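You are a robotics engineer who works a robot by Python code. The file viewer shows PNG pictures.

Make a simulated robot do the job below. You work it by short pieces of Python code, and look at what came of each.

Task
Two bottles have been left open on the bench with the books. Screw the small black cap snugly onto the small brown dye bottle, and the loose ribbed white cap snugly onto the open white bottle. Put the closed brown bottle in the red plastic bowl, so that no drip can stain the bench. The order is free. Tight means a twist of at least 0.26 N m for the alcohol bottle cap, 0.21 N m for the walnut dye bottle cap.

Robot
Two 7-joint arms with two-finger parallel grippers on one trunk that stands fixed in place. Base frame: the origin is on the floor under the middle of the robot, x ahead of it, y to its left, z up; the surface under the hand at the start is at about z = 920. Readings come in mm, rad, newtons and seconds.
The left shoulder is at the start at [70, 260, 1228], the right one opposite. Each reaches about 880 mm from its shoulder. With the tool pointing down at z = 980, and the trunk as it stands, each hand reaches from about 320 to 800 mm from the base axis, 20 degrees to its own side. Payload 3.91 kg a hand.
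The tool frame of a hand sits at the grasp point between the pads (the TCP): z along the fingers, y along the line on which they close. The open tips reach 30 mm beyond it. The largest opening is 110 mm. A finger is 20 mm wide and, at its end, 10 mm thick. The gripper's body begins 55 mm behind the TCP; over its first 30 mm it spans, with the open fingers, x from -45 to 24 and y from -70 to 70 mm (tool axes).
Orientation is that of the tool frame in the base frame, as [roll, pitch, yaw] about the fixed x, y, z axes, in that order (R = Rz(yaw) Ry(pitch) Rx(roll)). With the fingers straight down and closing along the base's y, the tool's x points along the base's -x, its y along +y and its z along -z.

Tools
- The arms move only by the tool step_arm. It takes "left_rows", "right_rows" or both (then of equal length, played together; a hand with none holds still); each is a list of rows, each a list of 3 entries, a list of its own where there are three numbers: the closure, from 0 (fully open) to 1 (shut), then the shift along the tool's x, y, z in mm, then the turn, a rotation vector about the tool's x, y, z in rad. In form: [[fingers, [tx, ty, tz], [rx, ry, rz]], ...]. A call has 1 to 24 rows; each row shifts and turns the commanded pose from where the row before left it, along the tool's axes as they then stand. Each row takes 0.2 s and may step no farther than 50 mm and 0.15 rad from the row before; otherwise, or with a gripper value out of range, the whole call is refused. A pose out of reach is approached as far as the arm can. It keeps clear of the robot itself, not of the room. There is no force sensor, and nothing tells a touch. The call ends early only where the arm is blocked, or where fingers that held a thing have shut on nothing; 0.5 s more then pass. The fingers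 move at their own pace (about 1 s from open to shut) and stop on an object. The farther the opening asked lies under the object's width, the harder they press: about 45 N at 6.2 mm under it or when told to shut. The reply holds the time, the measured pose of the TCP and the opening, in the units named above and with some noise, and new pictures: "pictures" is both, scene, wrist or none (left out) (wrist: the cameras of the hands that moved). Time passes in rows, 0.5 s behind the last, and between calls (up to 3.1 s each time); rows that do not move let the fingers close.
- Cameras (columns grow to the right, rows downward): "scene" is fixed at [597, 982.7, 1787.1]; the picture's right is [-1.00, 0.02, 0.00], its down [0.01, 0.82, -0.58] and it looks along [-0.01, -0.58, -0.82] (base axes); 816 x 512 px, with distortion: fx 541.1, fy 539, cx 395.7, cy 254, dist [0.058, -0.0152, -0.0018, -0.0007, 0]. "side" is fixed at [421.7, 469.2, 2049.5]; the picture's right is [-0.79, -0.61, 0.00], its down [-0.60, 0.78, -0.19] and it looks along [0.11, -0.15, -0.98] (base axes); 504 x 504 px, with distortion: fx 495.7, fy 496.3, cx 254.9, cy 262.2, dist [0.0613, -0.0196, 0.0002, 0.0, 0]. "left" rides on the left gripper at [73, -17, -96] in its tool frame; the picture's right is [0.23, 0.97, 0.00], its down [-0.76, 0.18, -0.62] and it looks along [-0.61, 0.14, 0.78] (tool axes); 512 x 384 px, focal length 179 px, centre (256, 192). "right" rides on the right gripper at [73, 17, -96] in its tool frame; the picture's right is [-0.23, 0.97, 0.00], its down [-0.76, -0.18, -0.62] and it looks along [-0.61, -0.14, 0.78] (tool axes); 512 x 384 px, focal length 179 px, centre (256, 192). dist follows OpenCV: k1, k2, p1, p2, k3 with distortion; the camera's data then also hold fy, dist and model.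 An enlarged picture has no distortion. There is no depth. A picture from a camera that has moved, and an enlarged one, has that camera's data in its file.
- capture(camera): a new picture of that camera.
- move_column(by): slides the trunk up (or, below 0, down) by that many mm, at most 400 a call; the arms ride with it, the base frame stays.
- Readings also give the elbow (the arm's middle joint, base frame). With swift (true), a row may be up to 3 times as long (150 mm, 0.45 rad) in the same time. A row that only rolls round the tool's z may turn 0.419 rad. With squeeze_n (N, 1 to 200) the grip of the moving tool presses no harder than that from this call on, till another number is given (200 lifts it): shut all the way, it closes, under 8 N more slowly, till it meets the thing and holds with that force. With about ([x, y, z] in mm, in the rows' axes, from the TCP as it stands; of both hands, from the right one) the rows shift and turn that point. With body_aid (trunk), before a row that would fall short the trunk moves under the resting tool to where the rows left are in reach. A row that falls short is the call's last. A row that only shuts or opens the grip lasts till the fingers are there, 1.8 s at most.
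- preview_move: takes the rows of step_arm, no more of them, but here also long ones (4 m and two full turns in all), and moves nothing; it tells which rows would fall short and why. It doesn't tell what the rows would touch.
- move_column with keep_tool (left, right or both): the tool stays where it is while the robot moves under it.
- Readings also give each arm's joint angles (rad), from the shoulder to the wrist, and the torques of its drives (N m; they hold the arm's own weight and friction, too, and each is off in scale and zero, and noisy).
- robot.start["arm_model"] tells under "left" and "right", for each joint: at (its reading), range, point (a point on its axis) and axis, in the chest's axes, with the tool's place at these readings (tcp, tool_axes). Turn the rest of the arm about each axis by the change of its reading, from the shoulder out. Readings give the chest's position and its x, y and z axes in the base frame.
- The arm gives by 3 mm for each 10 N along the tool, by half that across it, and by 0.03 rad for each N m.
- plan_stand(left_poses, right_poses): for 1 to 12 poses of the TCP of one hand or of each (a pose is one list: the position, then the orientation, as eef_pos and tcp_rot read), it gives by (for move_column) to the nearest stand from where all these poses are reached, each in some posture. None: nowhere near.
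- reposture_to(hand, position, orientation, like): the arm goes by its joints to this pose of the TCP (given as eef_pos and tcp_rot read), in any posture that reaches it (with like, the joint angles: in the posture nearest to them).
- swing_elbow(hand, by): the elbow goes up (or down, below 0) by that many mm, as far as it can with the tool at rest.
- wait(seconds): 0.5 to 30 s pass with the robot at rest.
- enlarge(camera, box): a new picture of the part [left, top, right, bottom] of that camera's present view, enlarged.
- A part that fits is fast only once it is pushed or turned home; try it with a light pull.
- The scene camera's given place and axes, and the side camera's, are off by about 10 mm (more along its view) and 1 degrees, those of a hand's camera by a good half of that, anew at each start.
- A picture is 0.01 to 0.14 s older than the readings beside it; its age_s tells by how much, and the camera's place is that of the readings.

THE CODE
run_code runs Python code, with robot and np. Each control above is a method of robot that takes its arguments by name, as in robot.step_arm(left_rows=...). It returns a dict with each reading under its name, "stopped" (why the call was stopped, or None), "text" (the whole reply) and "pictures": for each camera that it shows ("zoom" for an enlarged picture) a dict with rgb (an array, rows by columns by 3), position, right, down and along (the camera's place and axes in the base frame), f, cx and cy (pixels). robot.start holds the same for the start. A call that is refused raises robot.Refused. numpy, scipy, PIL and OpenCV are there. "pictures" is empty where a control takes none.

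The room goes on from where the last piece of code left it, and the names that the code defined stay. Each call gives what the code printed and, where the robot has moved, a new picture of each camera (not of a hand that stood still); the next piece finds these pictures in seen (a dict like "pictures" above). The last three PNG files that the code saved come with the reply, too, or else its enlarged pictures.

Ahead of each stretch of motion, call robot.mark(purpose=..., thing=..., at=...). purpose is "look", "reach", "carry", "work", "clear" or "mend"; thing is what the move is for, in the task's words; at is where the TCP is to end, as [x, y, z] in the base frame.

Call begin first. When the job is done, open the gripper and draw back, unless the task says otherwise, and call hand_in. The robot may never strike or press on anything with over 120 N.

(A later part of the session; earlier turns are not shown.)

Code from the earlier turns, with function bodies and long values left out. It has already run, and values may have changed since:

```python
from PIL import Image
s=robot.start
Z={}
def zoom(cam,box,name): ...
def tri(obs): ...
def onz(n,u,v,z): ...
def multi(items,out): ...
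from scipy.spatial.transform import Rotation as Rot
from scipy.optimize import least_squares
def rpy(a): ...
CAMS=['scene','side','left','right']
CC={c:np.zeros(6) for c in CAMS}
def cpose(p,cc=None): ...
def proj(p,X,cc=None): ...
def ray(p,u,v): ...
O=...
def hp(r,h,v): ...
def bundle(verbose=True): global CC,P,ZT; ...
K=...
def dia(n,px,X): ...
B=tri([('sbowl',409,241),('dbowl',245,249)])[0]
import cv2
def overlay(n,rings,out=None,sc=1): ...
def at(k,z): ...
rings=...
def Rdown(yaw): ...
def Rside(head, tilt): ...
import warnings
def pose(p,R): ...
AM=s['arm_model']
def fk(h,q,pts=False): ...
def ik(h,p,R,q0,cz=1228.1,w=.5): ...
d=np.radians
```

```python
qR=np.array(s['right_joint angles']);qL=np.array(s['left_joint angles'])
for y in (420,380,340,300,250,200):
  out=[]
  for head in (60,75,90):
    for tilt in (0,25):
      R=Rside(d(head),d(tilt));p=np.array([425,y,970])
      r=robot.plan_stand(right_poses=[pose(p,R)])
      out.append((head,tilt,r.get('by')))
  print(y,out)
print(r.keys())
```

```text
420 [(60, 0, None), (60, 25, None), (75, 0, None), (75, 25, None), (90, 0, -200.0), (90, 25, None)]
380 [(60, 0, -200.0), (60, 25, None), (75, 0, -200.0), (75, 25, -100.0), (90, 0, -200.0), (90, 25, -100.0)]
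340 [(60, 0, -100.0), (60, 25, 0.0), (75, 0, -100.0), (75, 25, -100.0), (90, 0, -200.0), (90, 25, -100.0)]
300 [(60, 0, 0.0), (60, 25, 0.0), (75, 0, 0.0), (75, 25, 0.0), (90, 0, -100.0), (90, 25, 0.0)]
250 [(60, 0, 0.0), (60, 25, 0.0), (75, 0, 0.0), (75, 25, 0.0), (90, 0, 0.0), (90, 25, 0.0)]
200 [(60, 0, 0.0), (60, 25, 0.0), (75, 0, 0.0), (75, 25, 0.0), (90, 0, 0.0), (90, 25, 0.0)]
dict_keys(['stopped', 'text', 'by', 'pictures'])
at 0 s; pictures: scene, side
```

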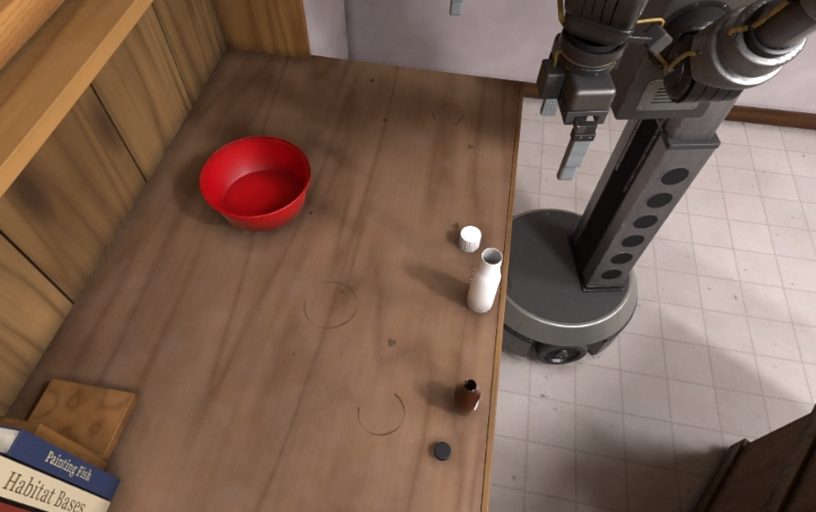

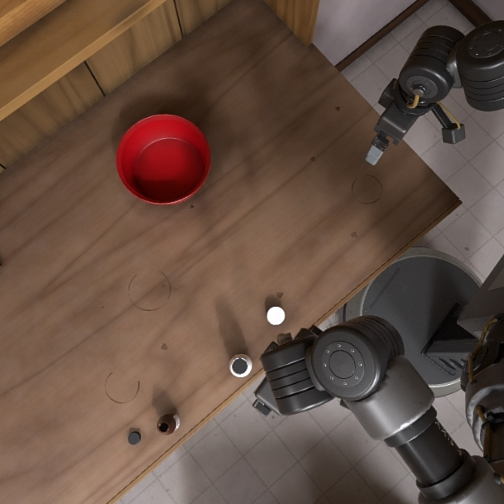

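```python
multi([('scene',[510,0,710,190],'hg'),('side',[350,50,480,180],'hd')],None)
def mark_pts(n,pts,out):
    im=Z[n]['rgb'].copy()
    for X in pts:
        q=proj(Z[n],X);cv2.circle(im,tuple(np.round(q).astype(int)),3,(0,255,0),-1)
    Image.fromarray(im).resize((im.shape[1]*3//2,im.shape[0]*3//2),Image.LANCZOS).save(out)
box=[[x,y,z] for x in(-45,24) for y in(-70,70) for z in(-55,-85)]
mark_pts('hg',[hp(s,'left',v) for v in box+[[73,-17,-96],[0,0,0]]],'a.png')
mark_pts('hd',[hp(s,'right',v) for v in box+[[73,17,-96],[0,0,0]]],'b.png')
for i in range(3):
    r=robot.capture(camera='left');print({k:v for k,v in r.items() if k not in('pictures',)})
```

```text
{'stopped': None, 'text': 'taken', 'taken': ''}
{'stopped': None, 'text': 'taken', 'taken': ''}
{'stopped': None, 'text': 'taken', 'taken': ''}
at 0 s; pictures: hd.png, a.png, b.png
```

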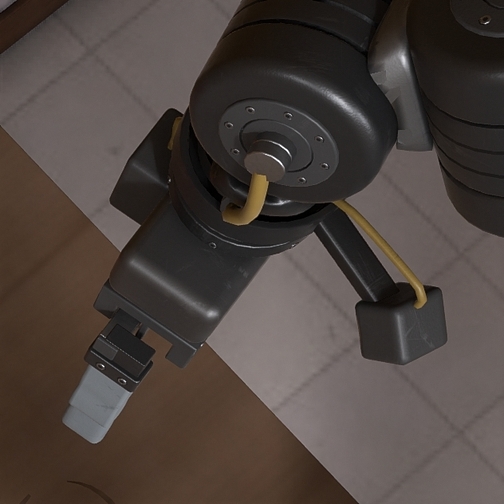

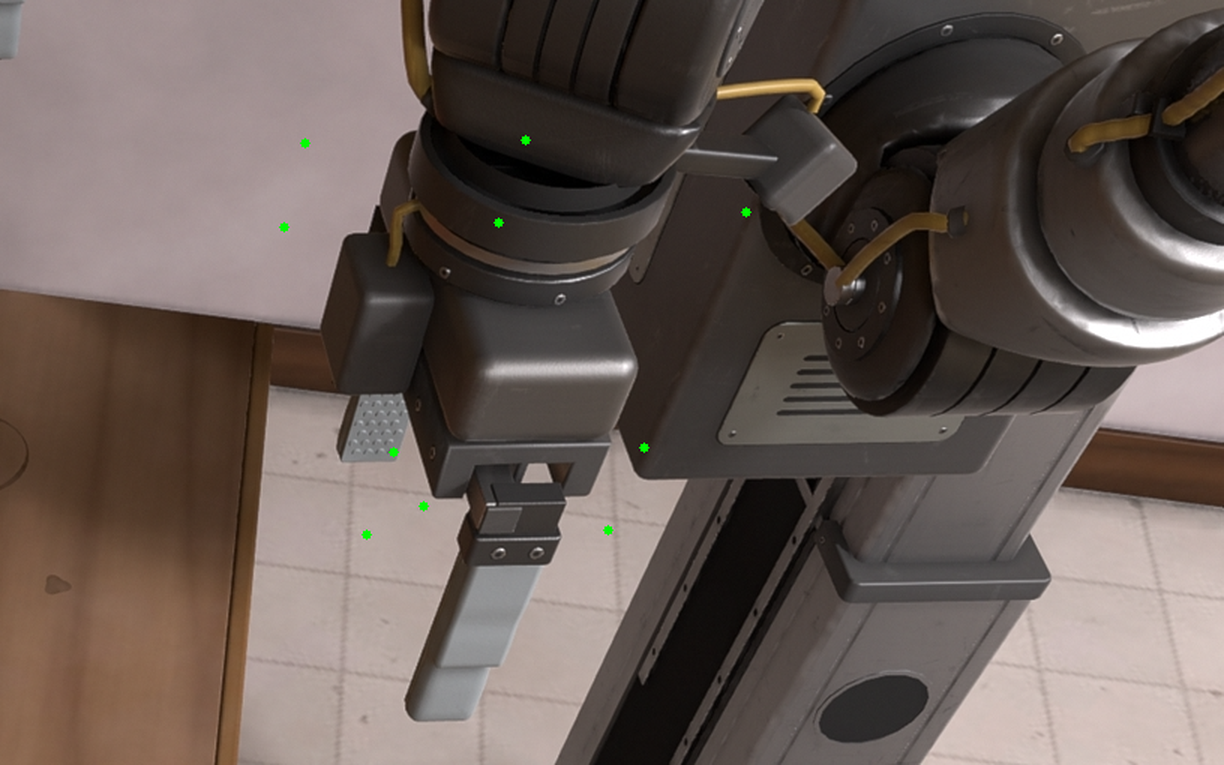

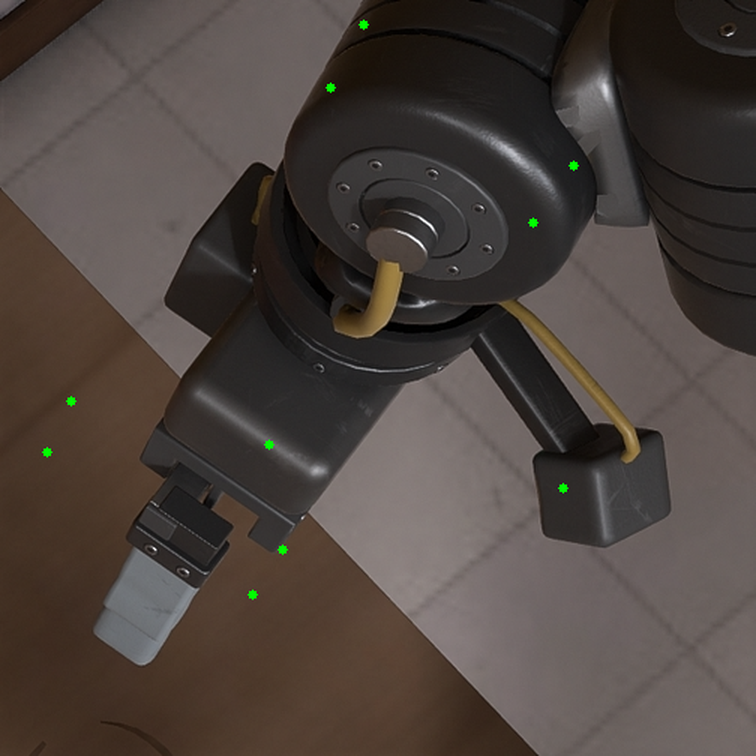

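```python
from scipy.interpolate import PchipInterpolator
CMD={h:[np.array(AM[h]['tcp'])+[0,0,1228.1],Rdown(0),0.0] for h in('left','right')}
last=s
def clo(w): return float(np.clip(1-w/110,0,1))
def dense(h,wps,rnd=40,start=None):
    # wps: (pos,R,closure); polyline with rounded corners
    p0,R0,g0=start or CMD[h];Ps=[p0];Rs=[R0];Gs=[g0]
    for p,R,g in wps: Ps.append(np.array(p,float));Rs.append(Rs[-1] if R is None else R);Gs.append(Gs[-1] if g is None else g)
    n=len(wps);N=200;out=[]
    L=[np.linalg.norm(Ps[i+1]-Ps[i]) for i in range(n)]
    rr=[0]+[min(rnd,L[i]/2,L[i+1]/2) for i in range(n-1)]+[0]
    U=[(Ps[i+1]-Ps[i])/max(L[i],1e-9) for i in range(n)]
    def bez(k,t): return Ps[k]-(1-t)**2*U[k-1]*rr[k]+t*t*U[k]*rr[k]
    for i in range(n):
        rv=Rot.from_matrix(Rs[i].T@Rs[i+1]).as_rotvec()
        for t in np.linspace(0,1,N+1)[(i>0):]:
            a=t*L[i];p=Ps[i]+U[i]*a
            if a<rr[i]: p=bez(i,.5+.5*a/rr[i])
            elif L[i]-a<rr[i+1]: p=bez(i+1,.5-.5*(L[i]-a)/rr[i+1])
            out.append((p,Rs[i]@Rot.from_rotvec(rv*t).as_matrix(),Gs[i]+(Gs[i+1]-Gs[i])*t))
    return out
def sample(D,v=42,w=.14,n=None,ramp=2.):
    c=[0]+[max(np.linalg.norm(b[0]-a[0])/v,Rot.from_matrix(a[1].T@b[1]).magnitude()/w,abs(b[2]-a[2])/.2,1e-9) for a,b in zip(D,D[1:])]
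    c=np.cumsum(c);m=int(np.ceil(c[-1]+min(ramp,c[-1])))
    if n is None: return m
    t=np.linspace(0,n,n*50+1);vel=np.minimum(1,np.minimum(t,n-t)/ramp)+1e-6;S=np.cumsum(vel);S=S/S[-1]*c[-1]
    return [D[min(len(D)-1,np.searchsorted(c,S[k*50]))] for k in range(1,n)]+[D[-1]]
def torows(h,Q,start=None):
    p,R,_=start or CMD[h];rows=[]
    for q,S,g in Q:
        rows.append([float(g),(R.T@(q-p)).tolist(),Rot.from_matrix(R.T@S).as_rotvec().tolist()]);p,R=q,S
    return rows
def report(r,hs=('left','right')):
    print('t',r['time_s'],'stopped',r['stopped'],'chest',r['chest position'])
    for h in hs:
        print(h,np.array(r[h+'_eef_pos']),'err',np.array(r[h+'_eef_pos'])-CMD[h][0],Rot.from_matrix(rpy(r[h+'_tcp_rot'])@CMD[h][1].T).as_rotvec(),'w',r[h+'_gripper_width'])
        print('   q',r[h+'_joint angles'],'tq',r[h+'_joint torques'],'elb',r[h+'_elbow'])
def play(Q,**kw):
    global last
    n=len(next(iter(Q.values())))
    for a in range(0,n,24):
        r=robot.step_arm(**{h+'_rows':torows(h,q[a:a+24]) for h,q in Q.items()},**kw);last=r
        for h,q in Q.items(): CMD[h]=list(q[a:a+24][-1])
        report(r,Q)
        if r['stopped']: print(r['text']);raise RuntimeError('stopped')
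    return r
def go(left=None,right=None,v=42,w=.14,rnd=40,ramp=2.,preview=False,**kw):
    D={h:dense(h,x,rnd) for h,x in(('left',left),('right',right)) if x}
    n=max(sample(x,v,w,None,ramp) for x in D.values());Q={h:sample(x,v,w,n,ramp) for h,x in D.items()}
    print('rows',n)
    if preview: print(robot.preview_move(**{h+'_rows':torows(h,q[:24]) for h,q in Q.items()})['text']);return Q
    return play(Q,**kw)
def prev(h,wps):
    print(robot.preview_move(**{h+'_rows':torows(h,[(np.array(p,float),R,CMD[h][2]) for p,R in wps])})['text'])
W=np.array([440.,200]);RH=Rside(d(55),d(15));hd=np.array([np.cos(d(55)),np.sin(d(55)),0])
Rw=Rdown(d(-35))
Wp=lambda z:np.array([W[0],W[1],z])
Q=go(left=[(at('wm',1150),Rw,clo(70))],right=[(Wp(1010)-120*hd,RH,0)],preview=True)
prev('right',[(Wp(1010)-120*hd,RH),(Wp(980),RH),(Wp(955),RH)])
prev('left',[(at('wm',1150),Rw),(at('wm',1072),Rw),(at('wm',1130),Rw),(Wp(1130),Rw),(Wp(1072),Rw),(Wp(1130),Rw),(at('wc',1130),Rdown(0)),(at('wc',956),Rdown(0)),(at('wc',1130),Rdown(0)),(at('bm',1130),Rw),(at('bm',980),Rw),(at('bc',950),Rdown(0))])
```

```text
rows 20
every row is in reach
every row is in reach
left hand would fall short: row 4, 5, 6, 12 (row 4: joint 2, 5 at its end (1 is at the shoulder); short by 13.0 mm and 0.0 rad; another posture of the arm reaches the last pose; with body_aid the robot looks for a place from which the rows are in reach)
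at 0 s; pictures: scene, side
```

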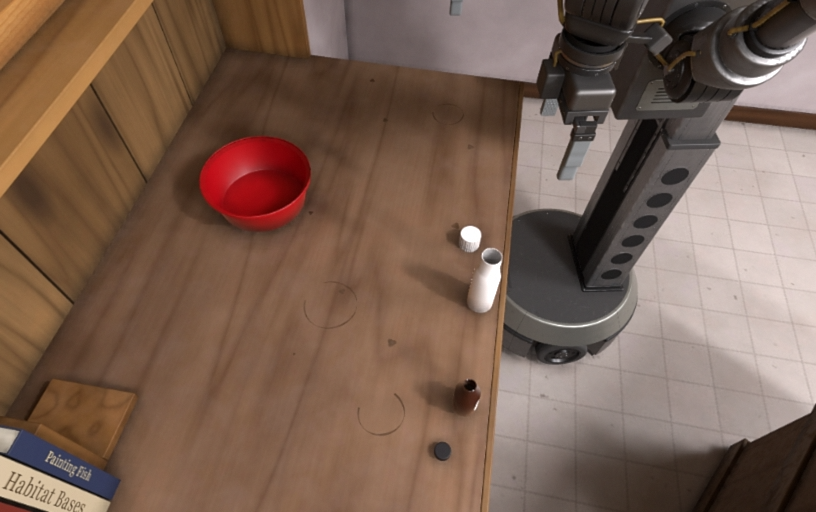

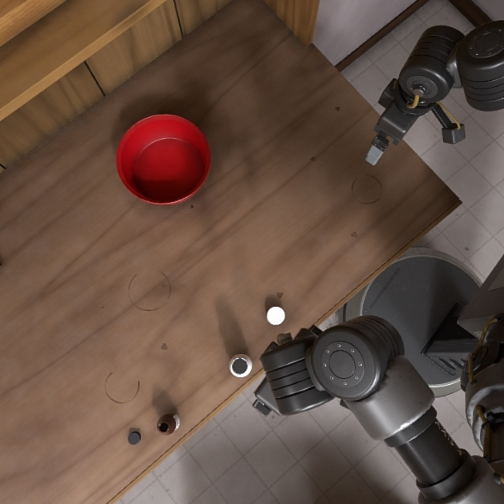

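```python
def jac(h,q):
    T,RT,L,A=fk(h,q,True);return T,RT,np.vstack([np.cross(A,T-L).T/300,A.T]),L
def ik2(h,p,R,q,cz=1228.1,it=40):
    lo,hi=np.array(AM[h]['range']).T;lo=lo.copy();hi=hi.copy();lo[6]=-9;hi[6]=9;q=np.array(q,float)
    for i in range(it):
        T,RT,J,L=jac(h,q);e=np.r_[(p-T-[0,0,cz])/300,Rot.from_matrix(R@RT.T).as_rotvec()]
        if np.linalg.norm(e)<1e-3: return q,L[3]+[0,0,cz]
        dq=J.T@np.linalg.solve(J@J.T+1e-3*np.eye(6),e);q=np.clip(q+dq*min(1,.6/np.abs(dq).max()),lo,hi)
    return None
rng=np.random.default_rng(0)
def enum(h,p,R,cz=1228.1,N=70):
    lo,hi=np.array(AM[h]['range']).T;S=[]
    for i in range(N):
        r=ik2(h,np.array(p,float),R,rng.uniform(lo,hi),cz)
        if r: S.append((np.minimum(r[0]-lo,hi-r[0])[:6].min(),*r))
    S.sort(key=lambda a:-a[0]);keep=[]
    for a in S:
        if all(np.abs(a[1]-b[1])[:6].max()>.5 for b in keep): keep.append(a)
    for m,q,e in keep[:7]:
        q[6]=(q[6]+np.pi)%(2*np.pi)-np.pi;print('  ',round(m,2),q.round(2),e.round(0))
for n,p in [('wm',at('wm',1072)),('wm up',at('wm',1130)),('W',Wp(1120)),('W',Wp(1030)),('wc',at('wc',956)),('bm',at('bm',980)),('bc',at('bc',950))]:
    print(n);enum('left',p,Rdown(0))
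```

```text
wm
   0.39 [2.33 0.07 2.17 1.96 0.7  0.48 2.7 ] [ 355.  312. 1473.]
   0.36 [-0.47  2.19  0.27  1.93 -1.11  0.41  2.26] [ 198.  564. 1416.]
   0.19 [ 2.01 -0.04  1.74  1.91  1.28  0.37  2.83] [ 415.  274. 1386.]
   0.06 [ 2.5   1.12 -2.5   1.9  -1.41  0.33  2.2 ] [ 199.  592. 1361.]
   0.0 [-0.45  2.57 -0.25  1.97 -0.44  0.51  2.41] [ 232.  472. 1498.]
   0.0 [2.57 0.31 2.57 1.98 0.09 0.53 2.55] [ 284.  390. 1513.]
wm up
   0.28 [-0.36  2.25  0.27  1.89 -1.18  0.54  2.21] [ 184.  549. 1446.]
   0.0 [ 2.03 -0.06  1.56  1.85  1.47  0.45  2.89] [ 409.  268. 1398.]
   0.0 [ 2.66  1.03 -2.57  1.85 -1.45  0.46  2.16] [ 190.  576. 1400.]
   0.0 [2.7  0.27 2.57 1.95 0.04 0.68 2.54] [ 249.  378. 1542.]
W
   0.22 [ 2.48  0.38 -2.34  2.15 -0.84  0.51 -3.08] [ 309.  381. 1497.]
   0.11 [ 2.16  0.54 -1.82  2.13 -1.36  0.46 -3.13] [ 358.  427. 1410.]
W
   0.01 [ 1.85  0.55 -1.7   2.16 -1.45  0.2  -3.11] [ 396.  432. 1317.]
   0.0 [ 2.36  0.25 -2.57  2.19 -0.59  0.28 -3.04] [ 350.  339. 1472.]
wc
   0.23 [ 1.94  0.97 -2.14  2.13 -1.24  0.04  2.67] [ 296.  557. 1298.]
   0.21 [ 2.07 -0.19  2.36  2.14  0.76  0.09  2.92] [ 411.  211. 1388.]
   0.2 [-0.95  2.33  0.55  2.14 -0.9   0.08  2.71] [ 307.  523. 1364.]
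   0.04 [ 1.76 -0.37  1.86  2.12  1.29  0.03  2.98] [ 429.  152. 1287.]
bm
   0.4 [1.94 0.57 2.16 1.09 0.96 0.63 2.95] [ 361.  485. 1322.]
   0.24 [-0.91  2.32 -0.21  1.21 -0.39  0.77  2.05] [ 288.  542. 1359.]
   0.17 [-0.98  2.17  0.23  1.1  -0.92  0.64  1.7 ] [ 268.  569. 1326.]
   0.15 [ 1.95  1.08 -2.35  0.93 -1.32  0.4   1.41] [ 263.  582. 1283.]
   0.1 [-0.98  2.46 -0.56  1.23  0.21  0.78  2.45] [ 320.  511. 1364.]
   0.02 [2.15 0.67 2.55 1.22 0.26 0.78 2.48] [ 323.  508. 1363.]
   0.0 [ 1.7   0.55  1.74  0.84  1.47  0.24 -2.96] [ 375.  483. 1261.]
bc
   0.34 [ 1.12  0.78  0.29  0.41  0.33 -1.67 -1.15] [ 320.  532. 1141.]
   0.31 [ 1.13  0.85  0.37  0.35 -0.42 -1.64 -0.49] [ 300.  552. 1152.]
at 0 s; pictures: none, as the robot has not moved
```

```python
from scipy.optimize import minimize
def best(h,p,R,q0,cz):
    lo,hi=np.array(AM[h]['range']).T;p=np.array(p,float);z=R[:,2]
    def eq(x):
        T,RT=fk(h,np.r_[x[:6],0]);return np.r_[(T+[0,0,cz]-p)/300,RT[:,2]@R[:,0],RT[:,2]@R[:,1]]
    r=minimize(lambda x:-x[6],np.r_[q0[:6],0],jac=lambda x:np.r_[np.zeros(6),-1],constraints=[{'type':'eq','fun':eq},{'type':'ineq','fun':lambda x:np.r_[x[:6]-lo[:6]-x[6],hi[:6]-x[:6]-x[6]]}],method='SLSQP',options={'maxiter':40})
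    return (round(r.x[6],2) if np.abs(eq(r.x)).max()<2e-3 else np.nan),r.x[:6]
BR={'cur':[-.7,2.25,.2,1.6,-.9,.4],'up':[2.1,.3,2.15,1.6,.8,.5],'down':[1,.5,.2,.7,0,-1.7]}
pts={'wm':at('wm',1110),'wc':at('wc',956),'bm':at('bm',980),'bc':at('bc',950),'bc+':at('bc',990),'a':[500,300,1120],'a-':[500,300,980],'b':[560,250,1120],'b-':[560,250,980],'c':[600,200,1120],'c-':[600,200,980]}
print(list(pts))
for b,q in BR.items():
  for cz in (1228,1150,1080):
    print(b,cz,np.array([best('left',p,Rdown(0),q,cz)[0] for p in pts.values()]))
prev('left',[(at('bm',1130),Rw),(at('bc',1000),Rdown(0)),(at('bc',950),Rdown(0))])
prev('left',[(at('bm',1130),Rw),(at('bm',950),Rdown(0)),(at('bc',950),Rdown(0))])
```

```text
['wm', 'wc', 'bm', 'bc', 'bc+', 'a', 'a-', 'b', 'b-', 'c', 'c-']
cur 1228 [ 0.33  0.21  0.24 -0.28 -0.15  0.09  0.05 -0.08 -0.09 -0.26 -0.23]
cur 1150 [ 0.23  0.31  0.33 -0.05  0.02  0.02  0.11 -0.15 -0.06 -0.34 -0.23]
cur 1080 [ 0.11  0.27  0.25  0.06  0.09 -0.07  0.08 -0.26 -0.09 -0.53 -0.26]
up 1228 [ 0.44  0.21  0.44 -0.4  -0.28  0.08  0.07  0.04  0.02  0.02 -0.01]
up 1150 [ 0.42  0.21  0.46 -0.21 -0.18  0.09  0.07  0.07  0.03  0.07  0.  ]
up 1080 [ 0.39  0.2   0.46 -0.17 -0.18  0.13  0.08  0.13  0.04 -0.01  0.02]
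down 1228 [-0.84 -0.58 -0.15  0.35  0.3  -0.86 -0.55 -0.7  -0.42 -0.57 -0.32]
down 1150 [-0.96 -0.81 -0.29  0.26  0.22 -0.98 -0.73 -0.8  -0.59 -0.66 -0.47]
down 1080 [-1.03 -0.98 -0.38  0.19  0.16 -1.04 -0.87 -0.86 -0.71 -0.71 -0.58]
left hand would fall short: row 2, 3 (row 2: joint 1 at its end (1 is at the shoulder); short by 17.0 mm and 0.07 rad; another posture of the arm reaches the last pose; with body_aid the robot looks for a place from which the rows are in reach)
left hand would fall short: row 3 (row 3: joint 1 at its end (1 is at the shoulder); short by 39.0 mm and 0.0 rad; another posture of the arm reaches the last pose; with body_aid the robot looks for a place from which the rows are in reach)
at 0 s; pictures: scene, side
```

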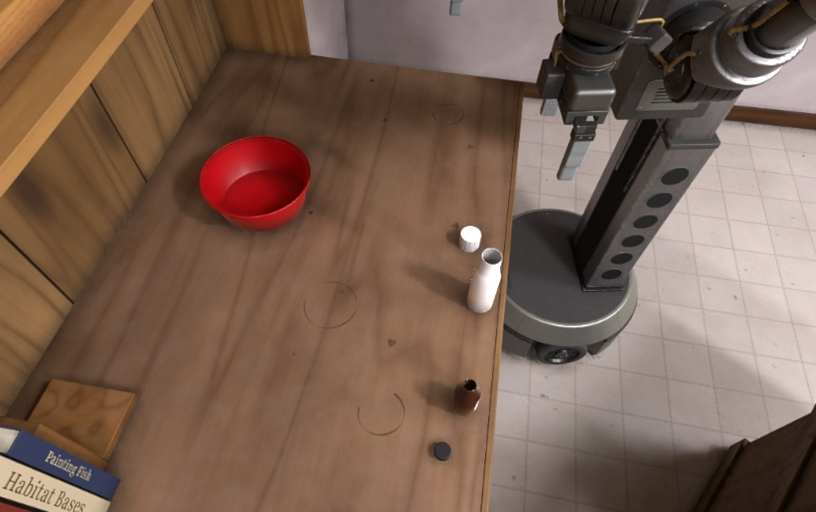

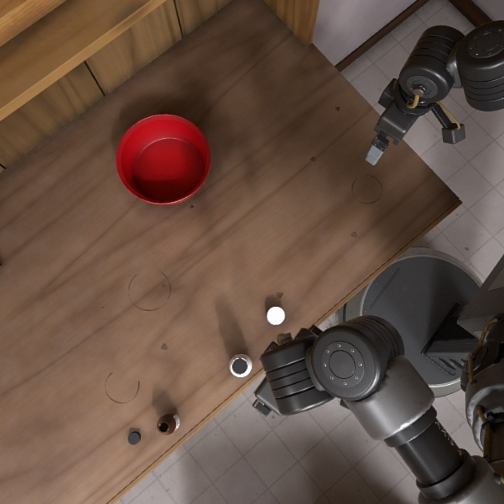

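```python
BR['up2']=[2.2,.6,-2.3,1.6,-1.1,.5]
pts={'wm':at('wm',1110),'wc':at('wc',956),'bm':at('bm',980),'bc':at('bc',950),'bc+':at('bc',1060),'a':[430,290,1130],'a-':[430,290,980],'b':[410,280,1130],'b-':[410,280,980],'c':[440,320,1130],'c-':[440,320,980],'d':[430,350,980]}
print(list(pts))
for b in('cur','up2'):
  for cz in (1228,1160,1110,1080):
    print(b,cz,np.array([best('left',p,Rdown(0),BR[b],cz)[0] for p in pts.values()]))
for b,q in BR.items():
  for head,tilt in((0,35),(0,50),(-25,35),(-25,50)):
    print(b,head,tilt,np.array([best('left',p,Rside(d(head),d(tilt)),q,1110)[0] for p in([430,320,985],[600,290,1085],[830,255,1085],[830,255,985])]))
```

```text
['wm', 'wc', 'bm', 'bc', 'bc+', 'a', 'a-', 'b', 'b-', 'c', 'c-', 'd']
cur 1228 [ 0.33  0.21  0.24 -0.28  0.01  0.15  0.1   0.16  0.09  0.18  0.14  0.2 ]
cur 1160 [ 0.24  0.31  0.33 -0.08  0.09  0.11  0.16  0.12  0.16  0.13  0.21  0.27]
cur 1110 [0.16 0.29 0.29 0.02  nan 0.05 0.17 0.07 0.17 0.07 0.2  0.25]
cur 1080 [0.11 0.27 0.25 0.06  nan 0.01 0.16 0.03 0.16 0.02 0.18 0.23]
up2 1228 [ 0.03  0.3   0.17   nan -0.48  0.32  0.31  0.25  0.22  0.28  0.34  0.31]
up2 1160 [-0.03  0.26  0.06 -0.42 -0.65  0.29  0.29  0.32  0.21  0.24  0.31  0.28]
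up2 1110 [-0.08  0.23 -0.03 -0.5    nan  0.25  0.31  0.24  0.23  0.2   0.29  0.25]
up2 1080 [-0.11  0.21 -0.09 -0.56   nan  0.2   0.32  0.19  0.25  0.17  0.28  0.24]
cur 0 35 [-0.21  0.22 -0.16 -0.17]
cur 0 50 [-0.11  0.17 -0.43 -0.31]
cur -25 35 [-0.08  0.39 -0.09 -0.12]
cur -25 50 [-0.02  0.29 -0.35 -0.26]
up 0 35 [-0.25 -0.23  0.12  0.1 ]
up 0 50 [-0.12  0.04  0.24  0.18]
up -25 35 [-0.1   0.23  0.3   0.27]
up -25 50 [-0.03  0.18 -0.19  0.38]
down 0 35 [-0.22 -0.06  0.6   0.7 ]
down 0 50 [  nan -0.29  0.53  0.57]
down -25 35 [-0.19 -0.21  0.49  0.52]
down -25 50 [-0.36 -0.36  0.49  0.54]
up2 0 35 [-0.25  0.38  0.65  0.75]
up2 0 50 [-11.63   0.41   0.47   0.57]
up2 -25 35 [-0.1   0.47  0.78  0.87]
up2 -25 50 [-0.03  0.53  0.41  0.63]
at 0 s; pictures: none, as the robot has not moved
```

```python
W=np.array([405.,268]);RH=Rside(d(58),d(15));hd=np.array([np.cos(d(58)),np.sin(d(58)),0]);Rw=Rdown(d(-32))
prev('left',[(at('wm',1150),Rw),(at('wm',1072),Rw),(at('wm',1125),Rw),(Wp(1125),Rw),(Wp(1072),Rw),(Wp(1130),Rw),(at('wc',1130),Rw),(at('wc',956),Rw),(at('wc',1130),Rw),(Wp(1125),Rdown(d(-15))),(Wp(1070),Rdown(d(-15)))])
prev('right',[(Wp(1010)-105*hd,RH),(Wp(985),RH),(Wp(975)+20*hd,RH)])
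Q=go(left=[(at('wm',1130),Rw,clo(70))],right=[(Wp(1013)-105*hd,RH,clo(85))],preview=True)
q=qR.copy()
for p,R,g in Q['right']+[(Wp(985),RH,0)]:
    m,qq=best('right',p,R,q,1228);q[:6]=qq;T,RT,L,A=fk('right',q,True);print(p.round(0),m,qq.round(2),(L[3]+[0,0,1228]).round(0),(L[5]+[0,0,1228]).round(0))
```

```text
every row is in reach
every row is in reach
rows 19
every row is in reach
[ 454.   18. 1242.] 0.35 [ 2.46 -0.06 -1.94  1.54 -1.12  0.91] [ 316. -211. 1513.] [ 457.   13. 1432.]
[ 450.   25. 1233.] 0.38 [ 2.41 -0.02 -1.9   1.58 -1.08  0.87] [ 328. -224. 1504.] [ 458.    9. 1422.]
[ 444.   35. 1219.] 0.44 [ 2.34  0.04 -1.83  1.64 -1.03  0.81] [ 347. -244. 1487.] [ 457.    2. 1406.]
[ 437.   44. 1205.] 0.49 [ 2.27  0.09 -1.77  1.7  -0.98  0.72] [ 365. -262. 1467.] [ 455.   -5. 1388.]
[ 431.   54. 1191.] 0.53 [ 2.19  0.13 -1.72  1.76 -0.94  0.62] [ 381. -279. 1444.] [ 450.  -11. 1368.]
[ 425.   63. 1178.] 0.57 [ 2.12  0.16 -1.67  1.82 -0.9   0.52] [ 395. -292. 1422.] [ 445.  -17. 1349.]
[ 418.   73. 1164.] 0.6 [ 2.03  0.2  -1.62  1.89 -0.87  0.4 ] [ 408. -304. 1394.] [ 436.  -23. 1327.]
[ 412.   83. 1150.] 0.56 [ 1.91  0.22 -1.52  1.95 -0.91  0.25] [ 424. -312. 1354.] [ 426.  -28. 1303.]
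[ 406.   93. 1136.] 0.5 [ 1.76  0.22 -1.41  2.01 -0.97  0.1 ] [ 438. -314. 1305.] [ 414.  -31. 1279.]
[ 400.  102. 1123.] 0.45 [ 1.63  0.22 -1.32  2.07 -1.02 -0.05] [ 445. -312. 1260.] [ 401.  -33. 1257.]
[ 393.  112. 1109.] 0.39 [ 1.49  0.2  -1.23  2.12 -1.07 -0.22] [ 446. -305. 1209.] [ 386.  -33. 1231.]
[ 387.  122. 1095.] 0.35 [ 1.35  0.16 -1.16  2.17 -1.12 -0.38] [ 442. -294. 1159.] [ 369.  -32. 1206.]
[ 380.  131. 1081.] 0.31 [ 1.21  0.13 -1.11  2.2  -1.16 -0.56] [ 430. -281. 1108.] [ 350.  -28. 1180.]
[ 374.  141. 1067.] 0.29 [ 1.06  0.08 -1.06  2.23 -1.18 -0.73] [ 408. -264. 1055.] [ 331.  -22. 1154.]
[ 368.  150. 1054.] 0.28 [ 0.88  0.03 -0.99  2.24 -1.19 -0.88] [ 373. -245.  999.] [ 313.  -14. 1131.]
[ 362.  160. 1040.] 0.28 [ 0.57 -0.08 -0.83  2.23 -1.18 -1.04] [ 290. -206.  924.] [ 292.   -3. 1107.]
[ 355.  170. 1026.] 0.3 [ 0.31 -0.1  -0.87  2.22 -0.64 -1.12] [ 202. -197.  878.] [ 271.    9. 1083.]
[ 350.  177. 1015.] 0.32 [ 0.23 -0.08 -1.06  2.2  -0.02 -1.08] [ 169. -202.  866.] [ 256.   21. 1066.]
[ 349.  179. 1013.] 0.33 [ 0.28 -0.05 -1.17  2.19  0.15 -1.06] [ 186. -211.  870.] [ 252.   23. 1062.]
[405. 268. 985.] 0.3 [ 0.87 -0.11 -1.62  1.78  0.27 -0.9 ] [ 354. -189.  987.] [ 308.  112. 1034.]
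at 0 s; pictures: scene, side
```

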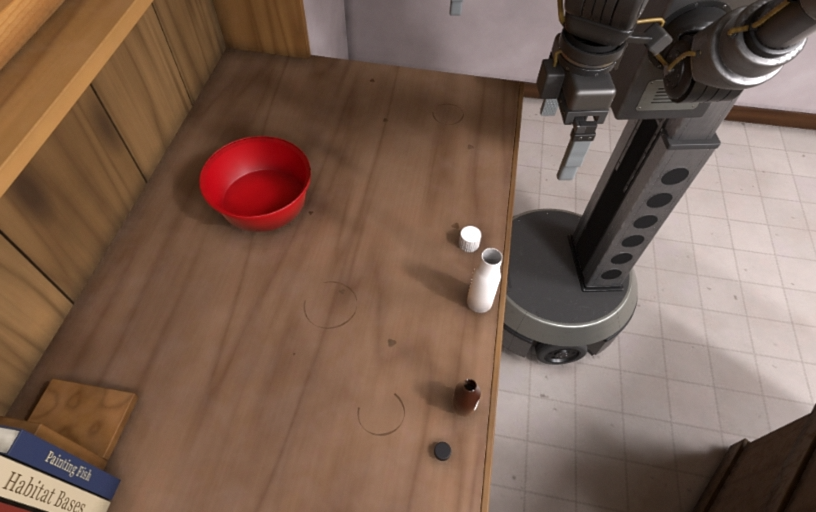

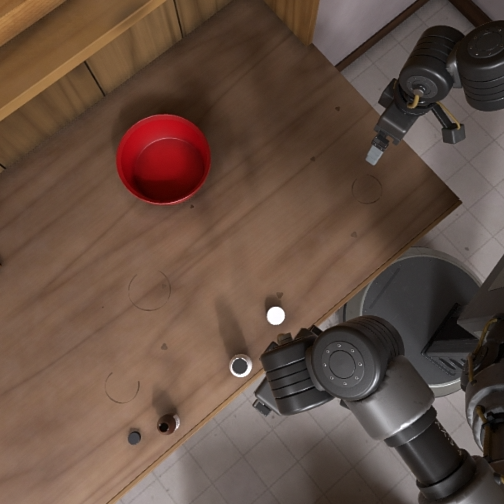

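```python
q=qR.copy()
for p,R,g in Q['right']+[(Wp(985),RH,0)]:
    q,e=ik2('right',p,R,q);print(q.round(2),e.round(0))
mid=Q['right'][11]
robot.mark(purpose='reach',thing='open white bottle',at=at('wm',1072))
r=go(left=[(at('wm',1170),Rw,clo(70)),(at('wm',1118),Rw,clo(70))],right=[mid])
multi([('left',[176,110,336,230],'l3'),('scene',[450,150,590,290],'s3')],None);r3=r
```

```text
[ 2.52 -0.07 -2.03  1.57 -0.96  0.95 -2.95] [ 301. -207. 1525.]
[ 2.46 -0.03 -1.98  1.6  -0.96  0.91 -2.84] [ 316. -221. 1514.]
[ 2.38  0.03 -1.9   1.65 -0.94  0.83 -2.67] [ 338. -242. 1496.]
[ 2.3   0.08 -1.83  1.71 -0.9   0.74 -2.51] [ 357. -261. 1476.]
[ 2.22  0.13 -1.77  1.77 -0.87  0.64 -2.36] [ 375. -278. 1454.]
[ 2.15  0.16 -1.73  1.83 -0.83  0.54 -2.22] [ 388. -291. 1433.]
[ 2.08  0.19 -1.7   1.9  -0.78  0.41 -2.09] [ 401. -303. 1409.]
[ 2.01  0.22 -1.68  1.96 -0.74  0.28 -1.97] [ 411. -312. 1386.]
[ 1.94  0.23 -1.66  2.03 -0.69  0.14 -1.86] [ 420. -317. 1362.]
[ 1.88  0.24 -1.66  2.08 -0.65 -0.01 -1.77] [ 428. -319. 1340.]
[ 1.81  0.23 -1.67  2.13 -0.61 -0.17 -1.69] [ 435. -318. 1315.]
[ 1.74  0.22 -1.68  2.18 -0.57 -0.34 -1.62] [ 441. -313. 1288.]
[ 1.66  0.2  -1.69  2.21 -0.52 -0.52 -1.57] [ 446. -306. 1257.]
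[ 1.56  0.17 -1.7   2.24 -0.46 -0.69 -1.56] [ 448. -296. 1221.]
[ 1.45  0.15 -1.71  2.25 -0.38 -0.85 -1.6 ] [ 445. -287. 1179.]
[ 1.28  0.13 -1.7   2.24 -0.22 -1.   -1.77] [ 433. -279. 1117.]
[ 1.03  0.11 -1.68  2.22  0.15 -1.1  -2.21] [ 394. -271. 1030.]
[ 0.82  0.06 -1.69  2.19  0.56 -1.1  -2.66] [ 345. -251.  967.]
[ 0.78  0.04 -1.69  2.18  0.64 -1.09 -2.75] [ 335. -245.  957.]
[ 0.96 -0.11 -1.71  1.78  0.3  -0.92 -2.23] [ 374. -188. 1012.]
rows 13
t 3.1 stopped None chest [-0.1, -0.3, 1228.1]
left [ 424.4  510.4 1116.6] err [ 1.633  0.459 -1.4  ] [-0.002 -0.     0.001] w 69.3
   q [-0.351, 2.302, 0.152, 1.909, -1.044, 0.541, 1.693] tq [15.08, 13.23, 4.08, -2.93, 0.0, -0.27, 0.0] elb [188.9, 540.0, 1456.8]
right [ 386.4  122.3 1094.3] err [-0.423  0.764 -0.565] [-0.001 -0.003 -0.002] w 94.0
   q [1.733, 0.222, -1.67, 2.182, -0.572, -0.346, -1.623] tq [14.64, 0.24, 6.67, -0.53, 1.99, -0.27, 0.01] elb [441.6, -310.8, 1286.8]
at 3 s; pictures: scene, right, left, side, l3.png, s3.png
```

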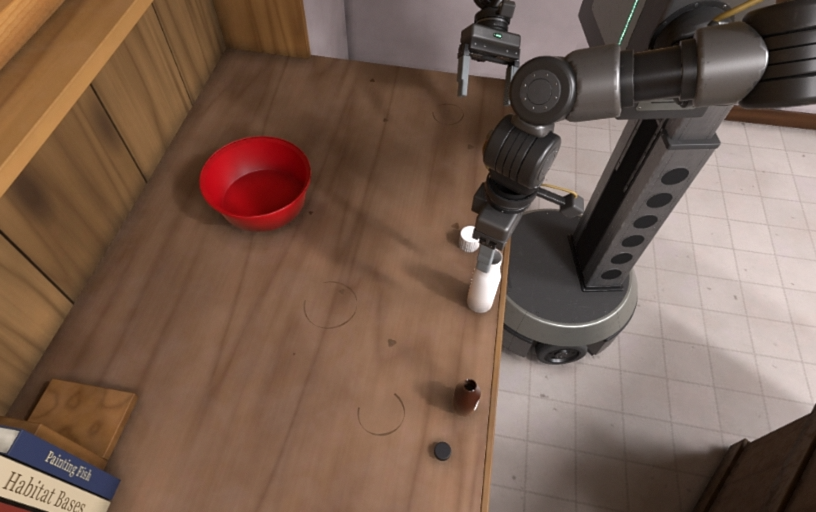

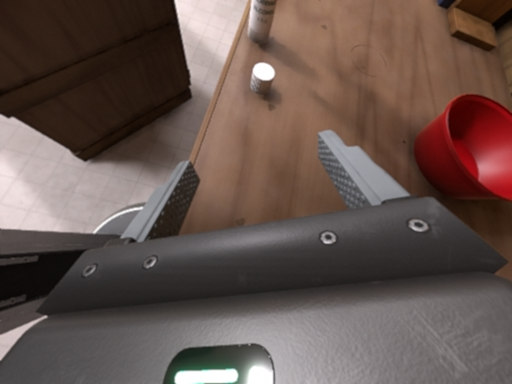

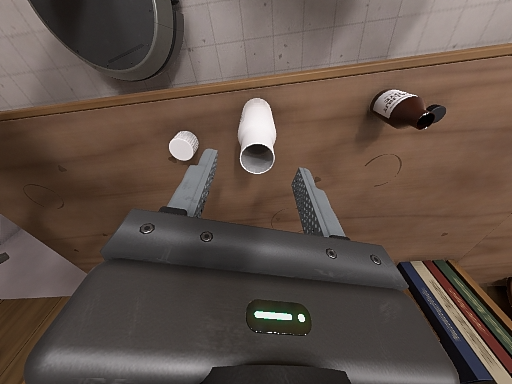

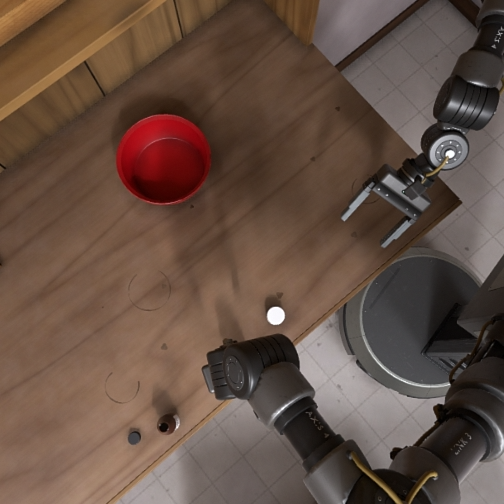

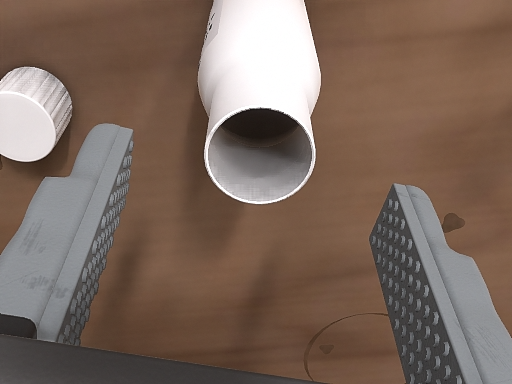

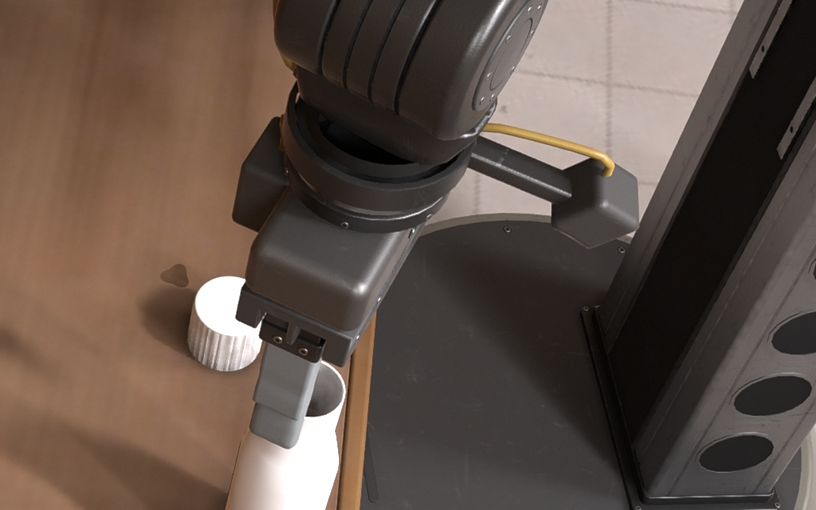

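```python
for h in('left','right'): print(fk(h,r3[h+'_joint angles'])[0]+r3['chest position']-CMD[h][0])
multi([('left',[350,75,470,165],'l4'),('right',[215,30,315,105],'r3'),('left',[140,115,220,175],'l5')],None)
for n,k in[('l3','wm'),('l3','t_7'),('l3','t_6'),('l5','wc'),('l4','bm'),('l4','t_9'),('r3','wc'),('r3','t_1'),('l5','t_1')]: print(n,k,proj(Z[n],P[k]))
print(proj(Z['l3'],np.array([hp(r3,'left',v) for v in([10,-34.7,30],[10,34.7,30],[-10,34.7,30])])))
```

```text
[ 0.    -0.165  0.208]
[-0.484 -0.558 -0.103]
l3 wm [259.617 158.452]
l3 t_7 [452.312 224.049]
l3 t_6 [327.329 349.794]
l5 wc [262.066 225.044]
l4 bm [325.484 196.231]
l4 t_9 [ 66.04  388.489]
r3 wc [247.087 216.213]
r3 t_1 [285.636 400.56 ]
l5 t_1 [209.852 287.278]
[[139.308 132.79 ]
 [396.223 185.551]
 [370.695 243.155]]
at 3 s; pictures: l4.png, r3.png, l5.png
```

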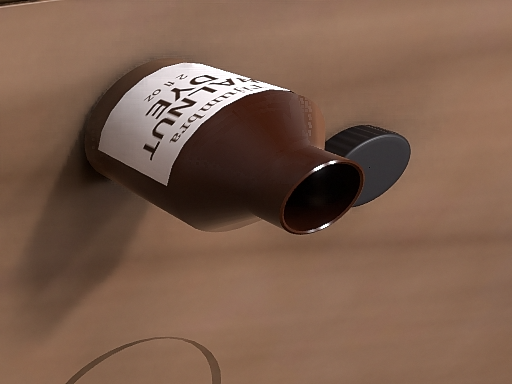

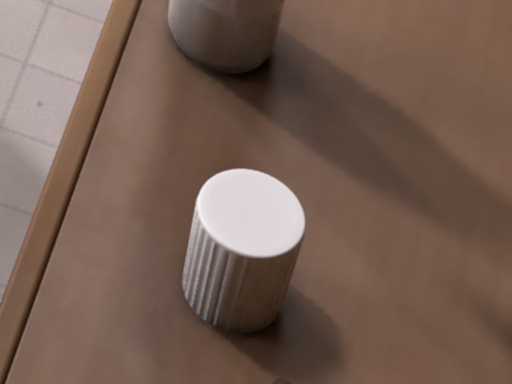

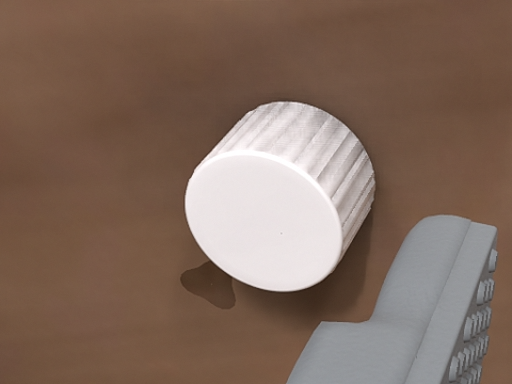

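```python
def tool(r,h):
    T,R=fk(h,r[h+'_joint angles']);U,_,Vt=np.linalg.svd(R);return T+[0,0,r['chest position'][2]],U@Vt
for n,rr,h in[('lw',s,'left'),('l3',r3,'left'),('r1',s,'right'),('r3',r3,'right')]:
    p=Z[n];Rc=np.array([p['right'],p['down'],p['along']]).T
    for T,R in(tool(rr,h),(np.array(rr[h+'_eef_pos']),rpy(rr[h+'_tcp_rot']))):
        print(n,R.T@(p['position']-T),(R.T@Rc).T.round(4).ravel())
```

```text
lw [ 73.234 -15.774 -95.311] [ 0.231  0.973  0.001 -0.761  0.181 -0.623 -0.607  0.143  0.782]
lw [ 73.726 -16.426 -95.81 ] [ 0.229  0.974  0.001 -0.762  0.18  -0.623 -0.606  0.141  0.782]
l3 [ 73.443 -16.4   -94.168] [ 0.228  0.974  0.001 -0.763  0.179 -0.622 -0.605  0.141  0.783]
l3 [ 74.715 -17.578 -95.647] [ 0.229  0.974  0.001 -0.761  0.179 -0.623 -0.607  0.142  0.782]
r1 [ 71.235  17.059 -95.541] [-0.228  0.974  0.003 -0.762 -0.176 -0.623 -0.607 -0.144  0.782]
r1 [ 71.457  16.642 -94.79 ] [-0.23   0.973  0.002 -0.761 -0.178 -0.624 -0.607 -0.145  0.782]
r3 [ 71.107  17.625 -95.257] [-0.225  0.974 -0.001 -0.762 -0.177 -0.623 -0.608 -0.14   0.782]
r3 [ 70.558  17.823 -96.532] [-0.225  0.974  0.001 -0.763 -0.176 -0.621 -0.605 -0.141  0.784]
at 3 s; pictures: none, as the robot has not moved
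```

```python
MOUNT={'left':(np.array([73.,-17,-96]),np.array([[.229,.974,0],[-.762,.179,-.623],[-.606,.142,.782]]).T),'right':(np.array([73.,17,-96]),np.array([[-.229,.974,0],[-.762,-.179,-.623],[-.606,-.142,.782]]).T)}
def retie(p,r):
    h=p['cam']
    if h in MOUNT:
        T,R=tool(r,h);p.setdefault('pos0',p['position']);p['position']=T+R@MOUNT[h][0];p['right'],p['down'],p['along']=(R@MOUNT[h][1]).T;p['tool']=(T,R)
for n,p in Z.items(): retie(p,r3 if n in('l3','l4','l5','r3') else s)
def multi(items,out=None):
    for cam,box,name in items:
        p=robot.enlarge(camera=cam,box=[int(round(b)) for b in box])['pictures']['zoom'];p['cam']=cam;retie(p,last);Z[name]=p
        Image.fromarray(p['rgb']).save(name+'.png')
def hp(r,h,v):
    T,R=tool(r,h);return T+R@np.array(v,float)
K=[('lf1',337,81,hp(s,'left',[10,-55,30]),.7),('lf1',337,247,hp(s,'left',[-10,-55,30]),.7),('lf2',206,53,hp(s,'left',[10,55,30]),.7),('lf2',132,188,hp(s,'left',[-10,55,30]),.7),
('rf1',325,60,hp(s,'right',[10,-55,30]),.7),('rf1',415,217,hp(s,'right',[-10,-55,30]),.7),('rf2',160,97,hp(s,'right',[10,55,30]),.7),('rf2',153,298,hp(s,'right',[-10,55,30]),.7),
('sg',275,194,hp(s,'left',[0,-55,30]),1),('sg',350,466,hp(s,'left',[0,65,30]),2),('sg2',411,141,hp(s,'right',[0,65,30]),2),('dg',219,299,hp(s,'right',[0,65,30]),2),
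('l3',133,129,hp(r3,'left',[10,-35,30]),.7),('l3',393,183,hp(r3,'left',[10,35,30]),.7),('l3',369,240,hp(r3,'left',[-10,35,30]),.7)]
O['wm'].append(('l3',260,155));O['t_7'].append(('l3',453,222));O['t_6'].append(('l3',327,349));O['wc']+=[('l5',264,220),('r3',250.5,212)];O['bm'].append(('l4',322,197))
bundle()
```

```text
cost 19.649049711345892 ZT 919.4277114056271 0.8812598360475218
{'scene': array([ 0.386,  1.898, -8.185, -0.02 ,  0.013,  0.009]), 'side': array([  5.896,   3.392, -13.692,  -0.007,  -0.003,  -0.003]), 'left': array([ -1.194,  -0.858, -10.234,  -0.008,  -0.   ,   0.003]), 'right': array([ 0.292,  4.396, 10.543, -0.006,  0.011, -0.003])}
wm [ 422.892  509.996 1070.386] [0.53  0.459 0.978]
wc [427.822 378.385 952.195] [0.497 0.47  0.765]
bm [ 471.562  700.243 1008.585] [0.78  0.765 0.974]
bc [512.771 773.831 931.19 ] [0.985 0.98  1.29 ]
[('t_6', 'l3', array([-0.3, -0.8])), ('t_7', 'l2', array([ 0.8, -0.1])), ('K', 'sg2', array([-0. , -1.3])), ('K', 'dg', array([ 0.3, -1.4]))]
at 3 s; pictures: none, as the robot has not moved
```

```python
WM0=P['wm'].copy()
def path(h,wps,v=42,w=.14,rnd=40,ramp=2.,start=None,n=None):
    D=dense(h,wps,rnd,start);return sample(D,v,w,n or sample(D,v,w,None,ramp),ramp)
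def grip(Q,g): return Q+[(Q[-1][0],Q[-1][1],g)]
Q=grip(path('left',[(at('wm',1073),Rw,clo(52))],v=20),1)
r=play({'left':Q},squeeze_n=20)
multi([('left',[196,130,316,220],'l6'),('right',[215,0,315,75],'r6')])
```

```text
t 6.1 stopped None chest [-0.2, 0.1, 1228.1]
left [ 424.1  511.3 1072.9] err [ 1.208  1.304 -0.1  ] [-0.001  0.004  0.001] w 32.3
   q [-0.442, 2.258, 0.155, 1.934, -0.991, 0.443, 1.721] tq [16.96, 12.78, 4.1, -2.6, 0.02, -0.25, -0.07] elb [202.8, 548.9, 1437.0]
at 6 s; pictures: scene, left, side, l6.png, r6.png
```

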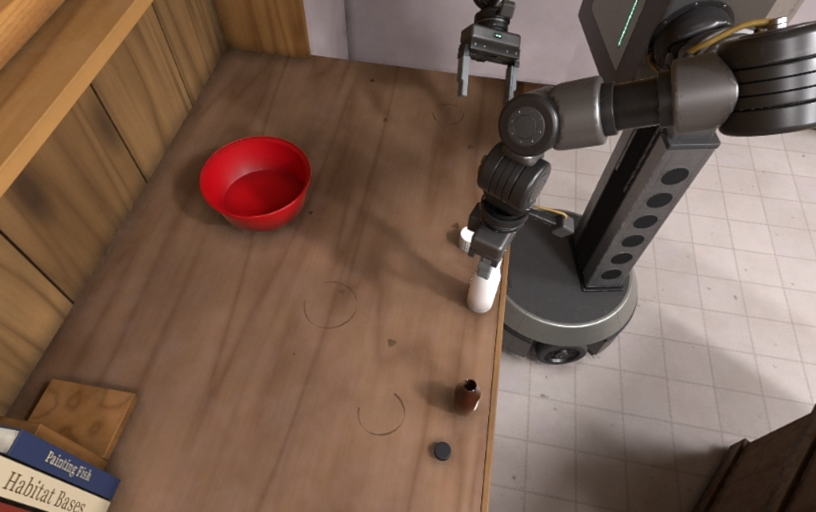

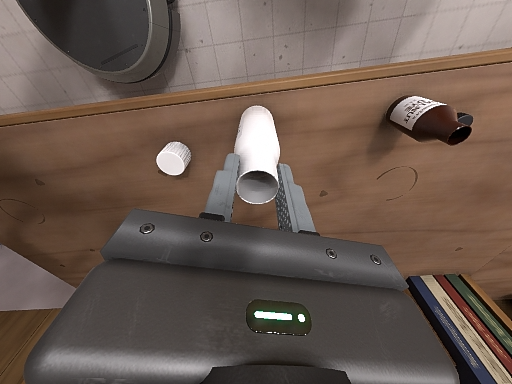

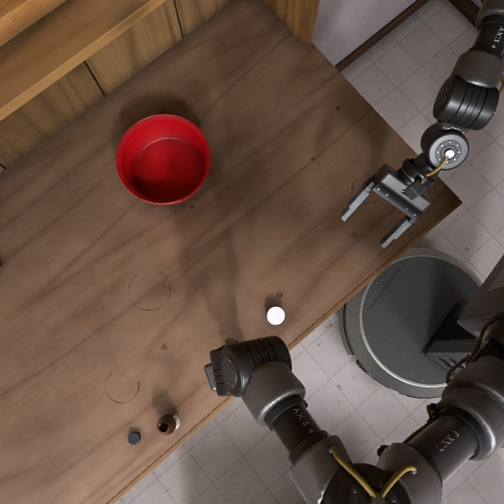

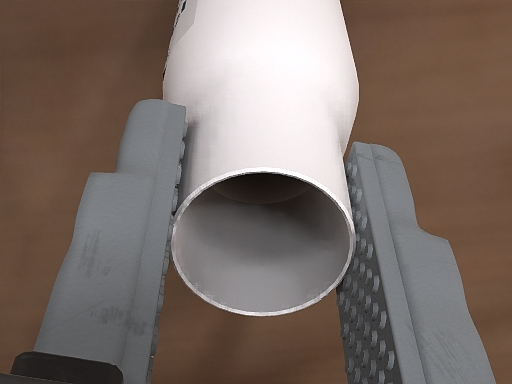

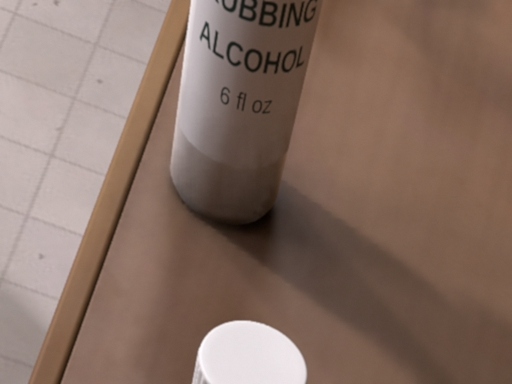

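```python
def report(r,hs=('left','right')):
    print('t',r['time_s'],'stopped',r['stopped'],'chest',r['chest position'])
    for h in hs:
        T,R=tool(r,h)
        print(h,T.round(1),'err',(T-CMD[h][0]).round(1),Rot.from_matrix(R@CMD[h][1].T).as_rotvec(),'eef err',(np.array(r[h+'_eef_pos'])-CMD[h][0]).round(1),'w',r[h+'_gripper_width'])
        print('   q',r[h+'_joint angles'],'tq',r[h+'_joint torques'],'elb',r[h+'_elbow'])
def sim(h,Q,cz=None,every=1):
    q=np.array(last[h+'_joint angles'])
    for i,(p,R,g) in enumerate(Q):
        o=ik2(h,p,R,q,cz or last['chest position'][2],it=200)
        if o is None: print(i,'fail',p);continue
        q,e=o
        if i%every==0 or i==len(Q)-1: print(i,p.round(0),q.round(2),e.round(0))
Lw=[(at('wm',1127),None,1),(Wp(1127),None,1),(Wp(1073.2),None,1)]
Rr=[(Wp(1004)-85*hd,RH,clo(85))]
Q=go(left=Lw,right=Rr,v=22,ramp=4,rnd=30,preview=True);sim('right',Q['right'],every=4)
robot.mark(purpose='carry',thing='open white bottle',at=Wp(1073).tolist())
r=play(Q)
multi([('left',[196,100,336,205],'l7'),('right',[150,10,400,200],'r7'),('scene',[430,110,530,210],'s7')])
```

```text
rows 20
every row is in reach
0 [ 387.  122. 1094.] [ 1.73  0.22 -1.67  2.18 -0.57 -0.35 -1.62] [ 442. -313. 1284.]
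4 [ 382.  136. 1078.] [ 1.64  0.19 -1.69  2.2  -0.52 -0.53 -1.58] [ 447. -302. 1250.]
8 [ 375.  154. 1055.] [ 1.48  0.15 -1.7   2.21 -0.41 -0.78 -1.6 ] [ 447. -286. 1190.]
12 [ 368.  173. 1032.] [ 1.25  0.11 -1.7   2.19 -0.16 -0.99 -1.83] [ 429. -271. 1106.]
16 [ 362.  191. 1010.] [ 0.97  0.05 -1.75  2.13  0.43 -1.07 -2.41] [ 379. -247. 1008.]
19 [ 360.  196. 1004.] [ 0.91  0.01 -1.78  2.1   0.61 -1.06 -2.56] [ 364. -235.  989.]
t 10.3 stopped None chest [-0.1, -0.0, 1228.1]
left [ 404.   268.8 1073. ] err [-1.   0.8 -0.2] [-0.002  0.006  0.001] eef err [ 0.3  1.4 -0.8] w 32.3
   q [-0.791, 2.498, 0.88, 2.323, -1.04, 0.335, 2.567] tq [19.88, 4.87, 4.05, -2.14, 0.02, -0.25, -0.03] elb [310.2, 468.4, 1437.8]
right [ 360.6  195.6 1003.4] err [ 0.6 -0.3 -0.6] [-0.004  0.001 -0.   ] eef err [ 0.9 -0.   0.3] w 85.3
   q [0.92, 0.014, -1.789, 2.101, 0.611, -1.066, -2.538] tq [10.77, -5.05, 5.34, 3.84, 1.1, 0.97, 0.04] elb [366.6, -237.6, 994.1]
at 10 s; pictures: scene, right, left, side, l7.png, r7.png, s7.png
```

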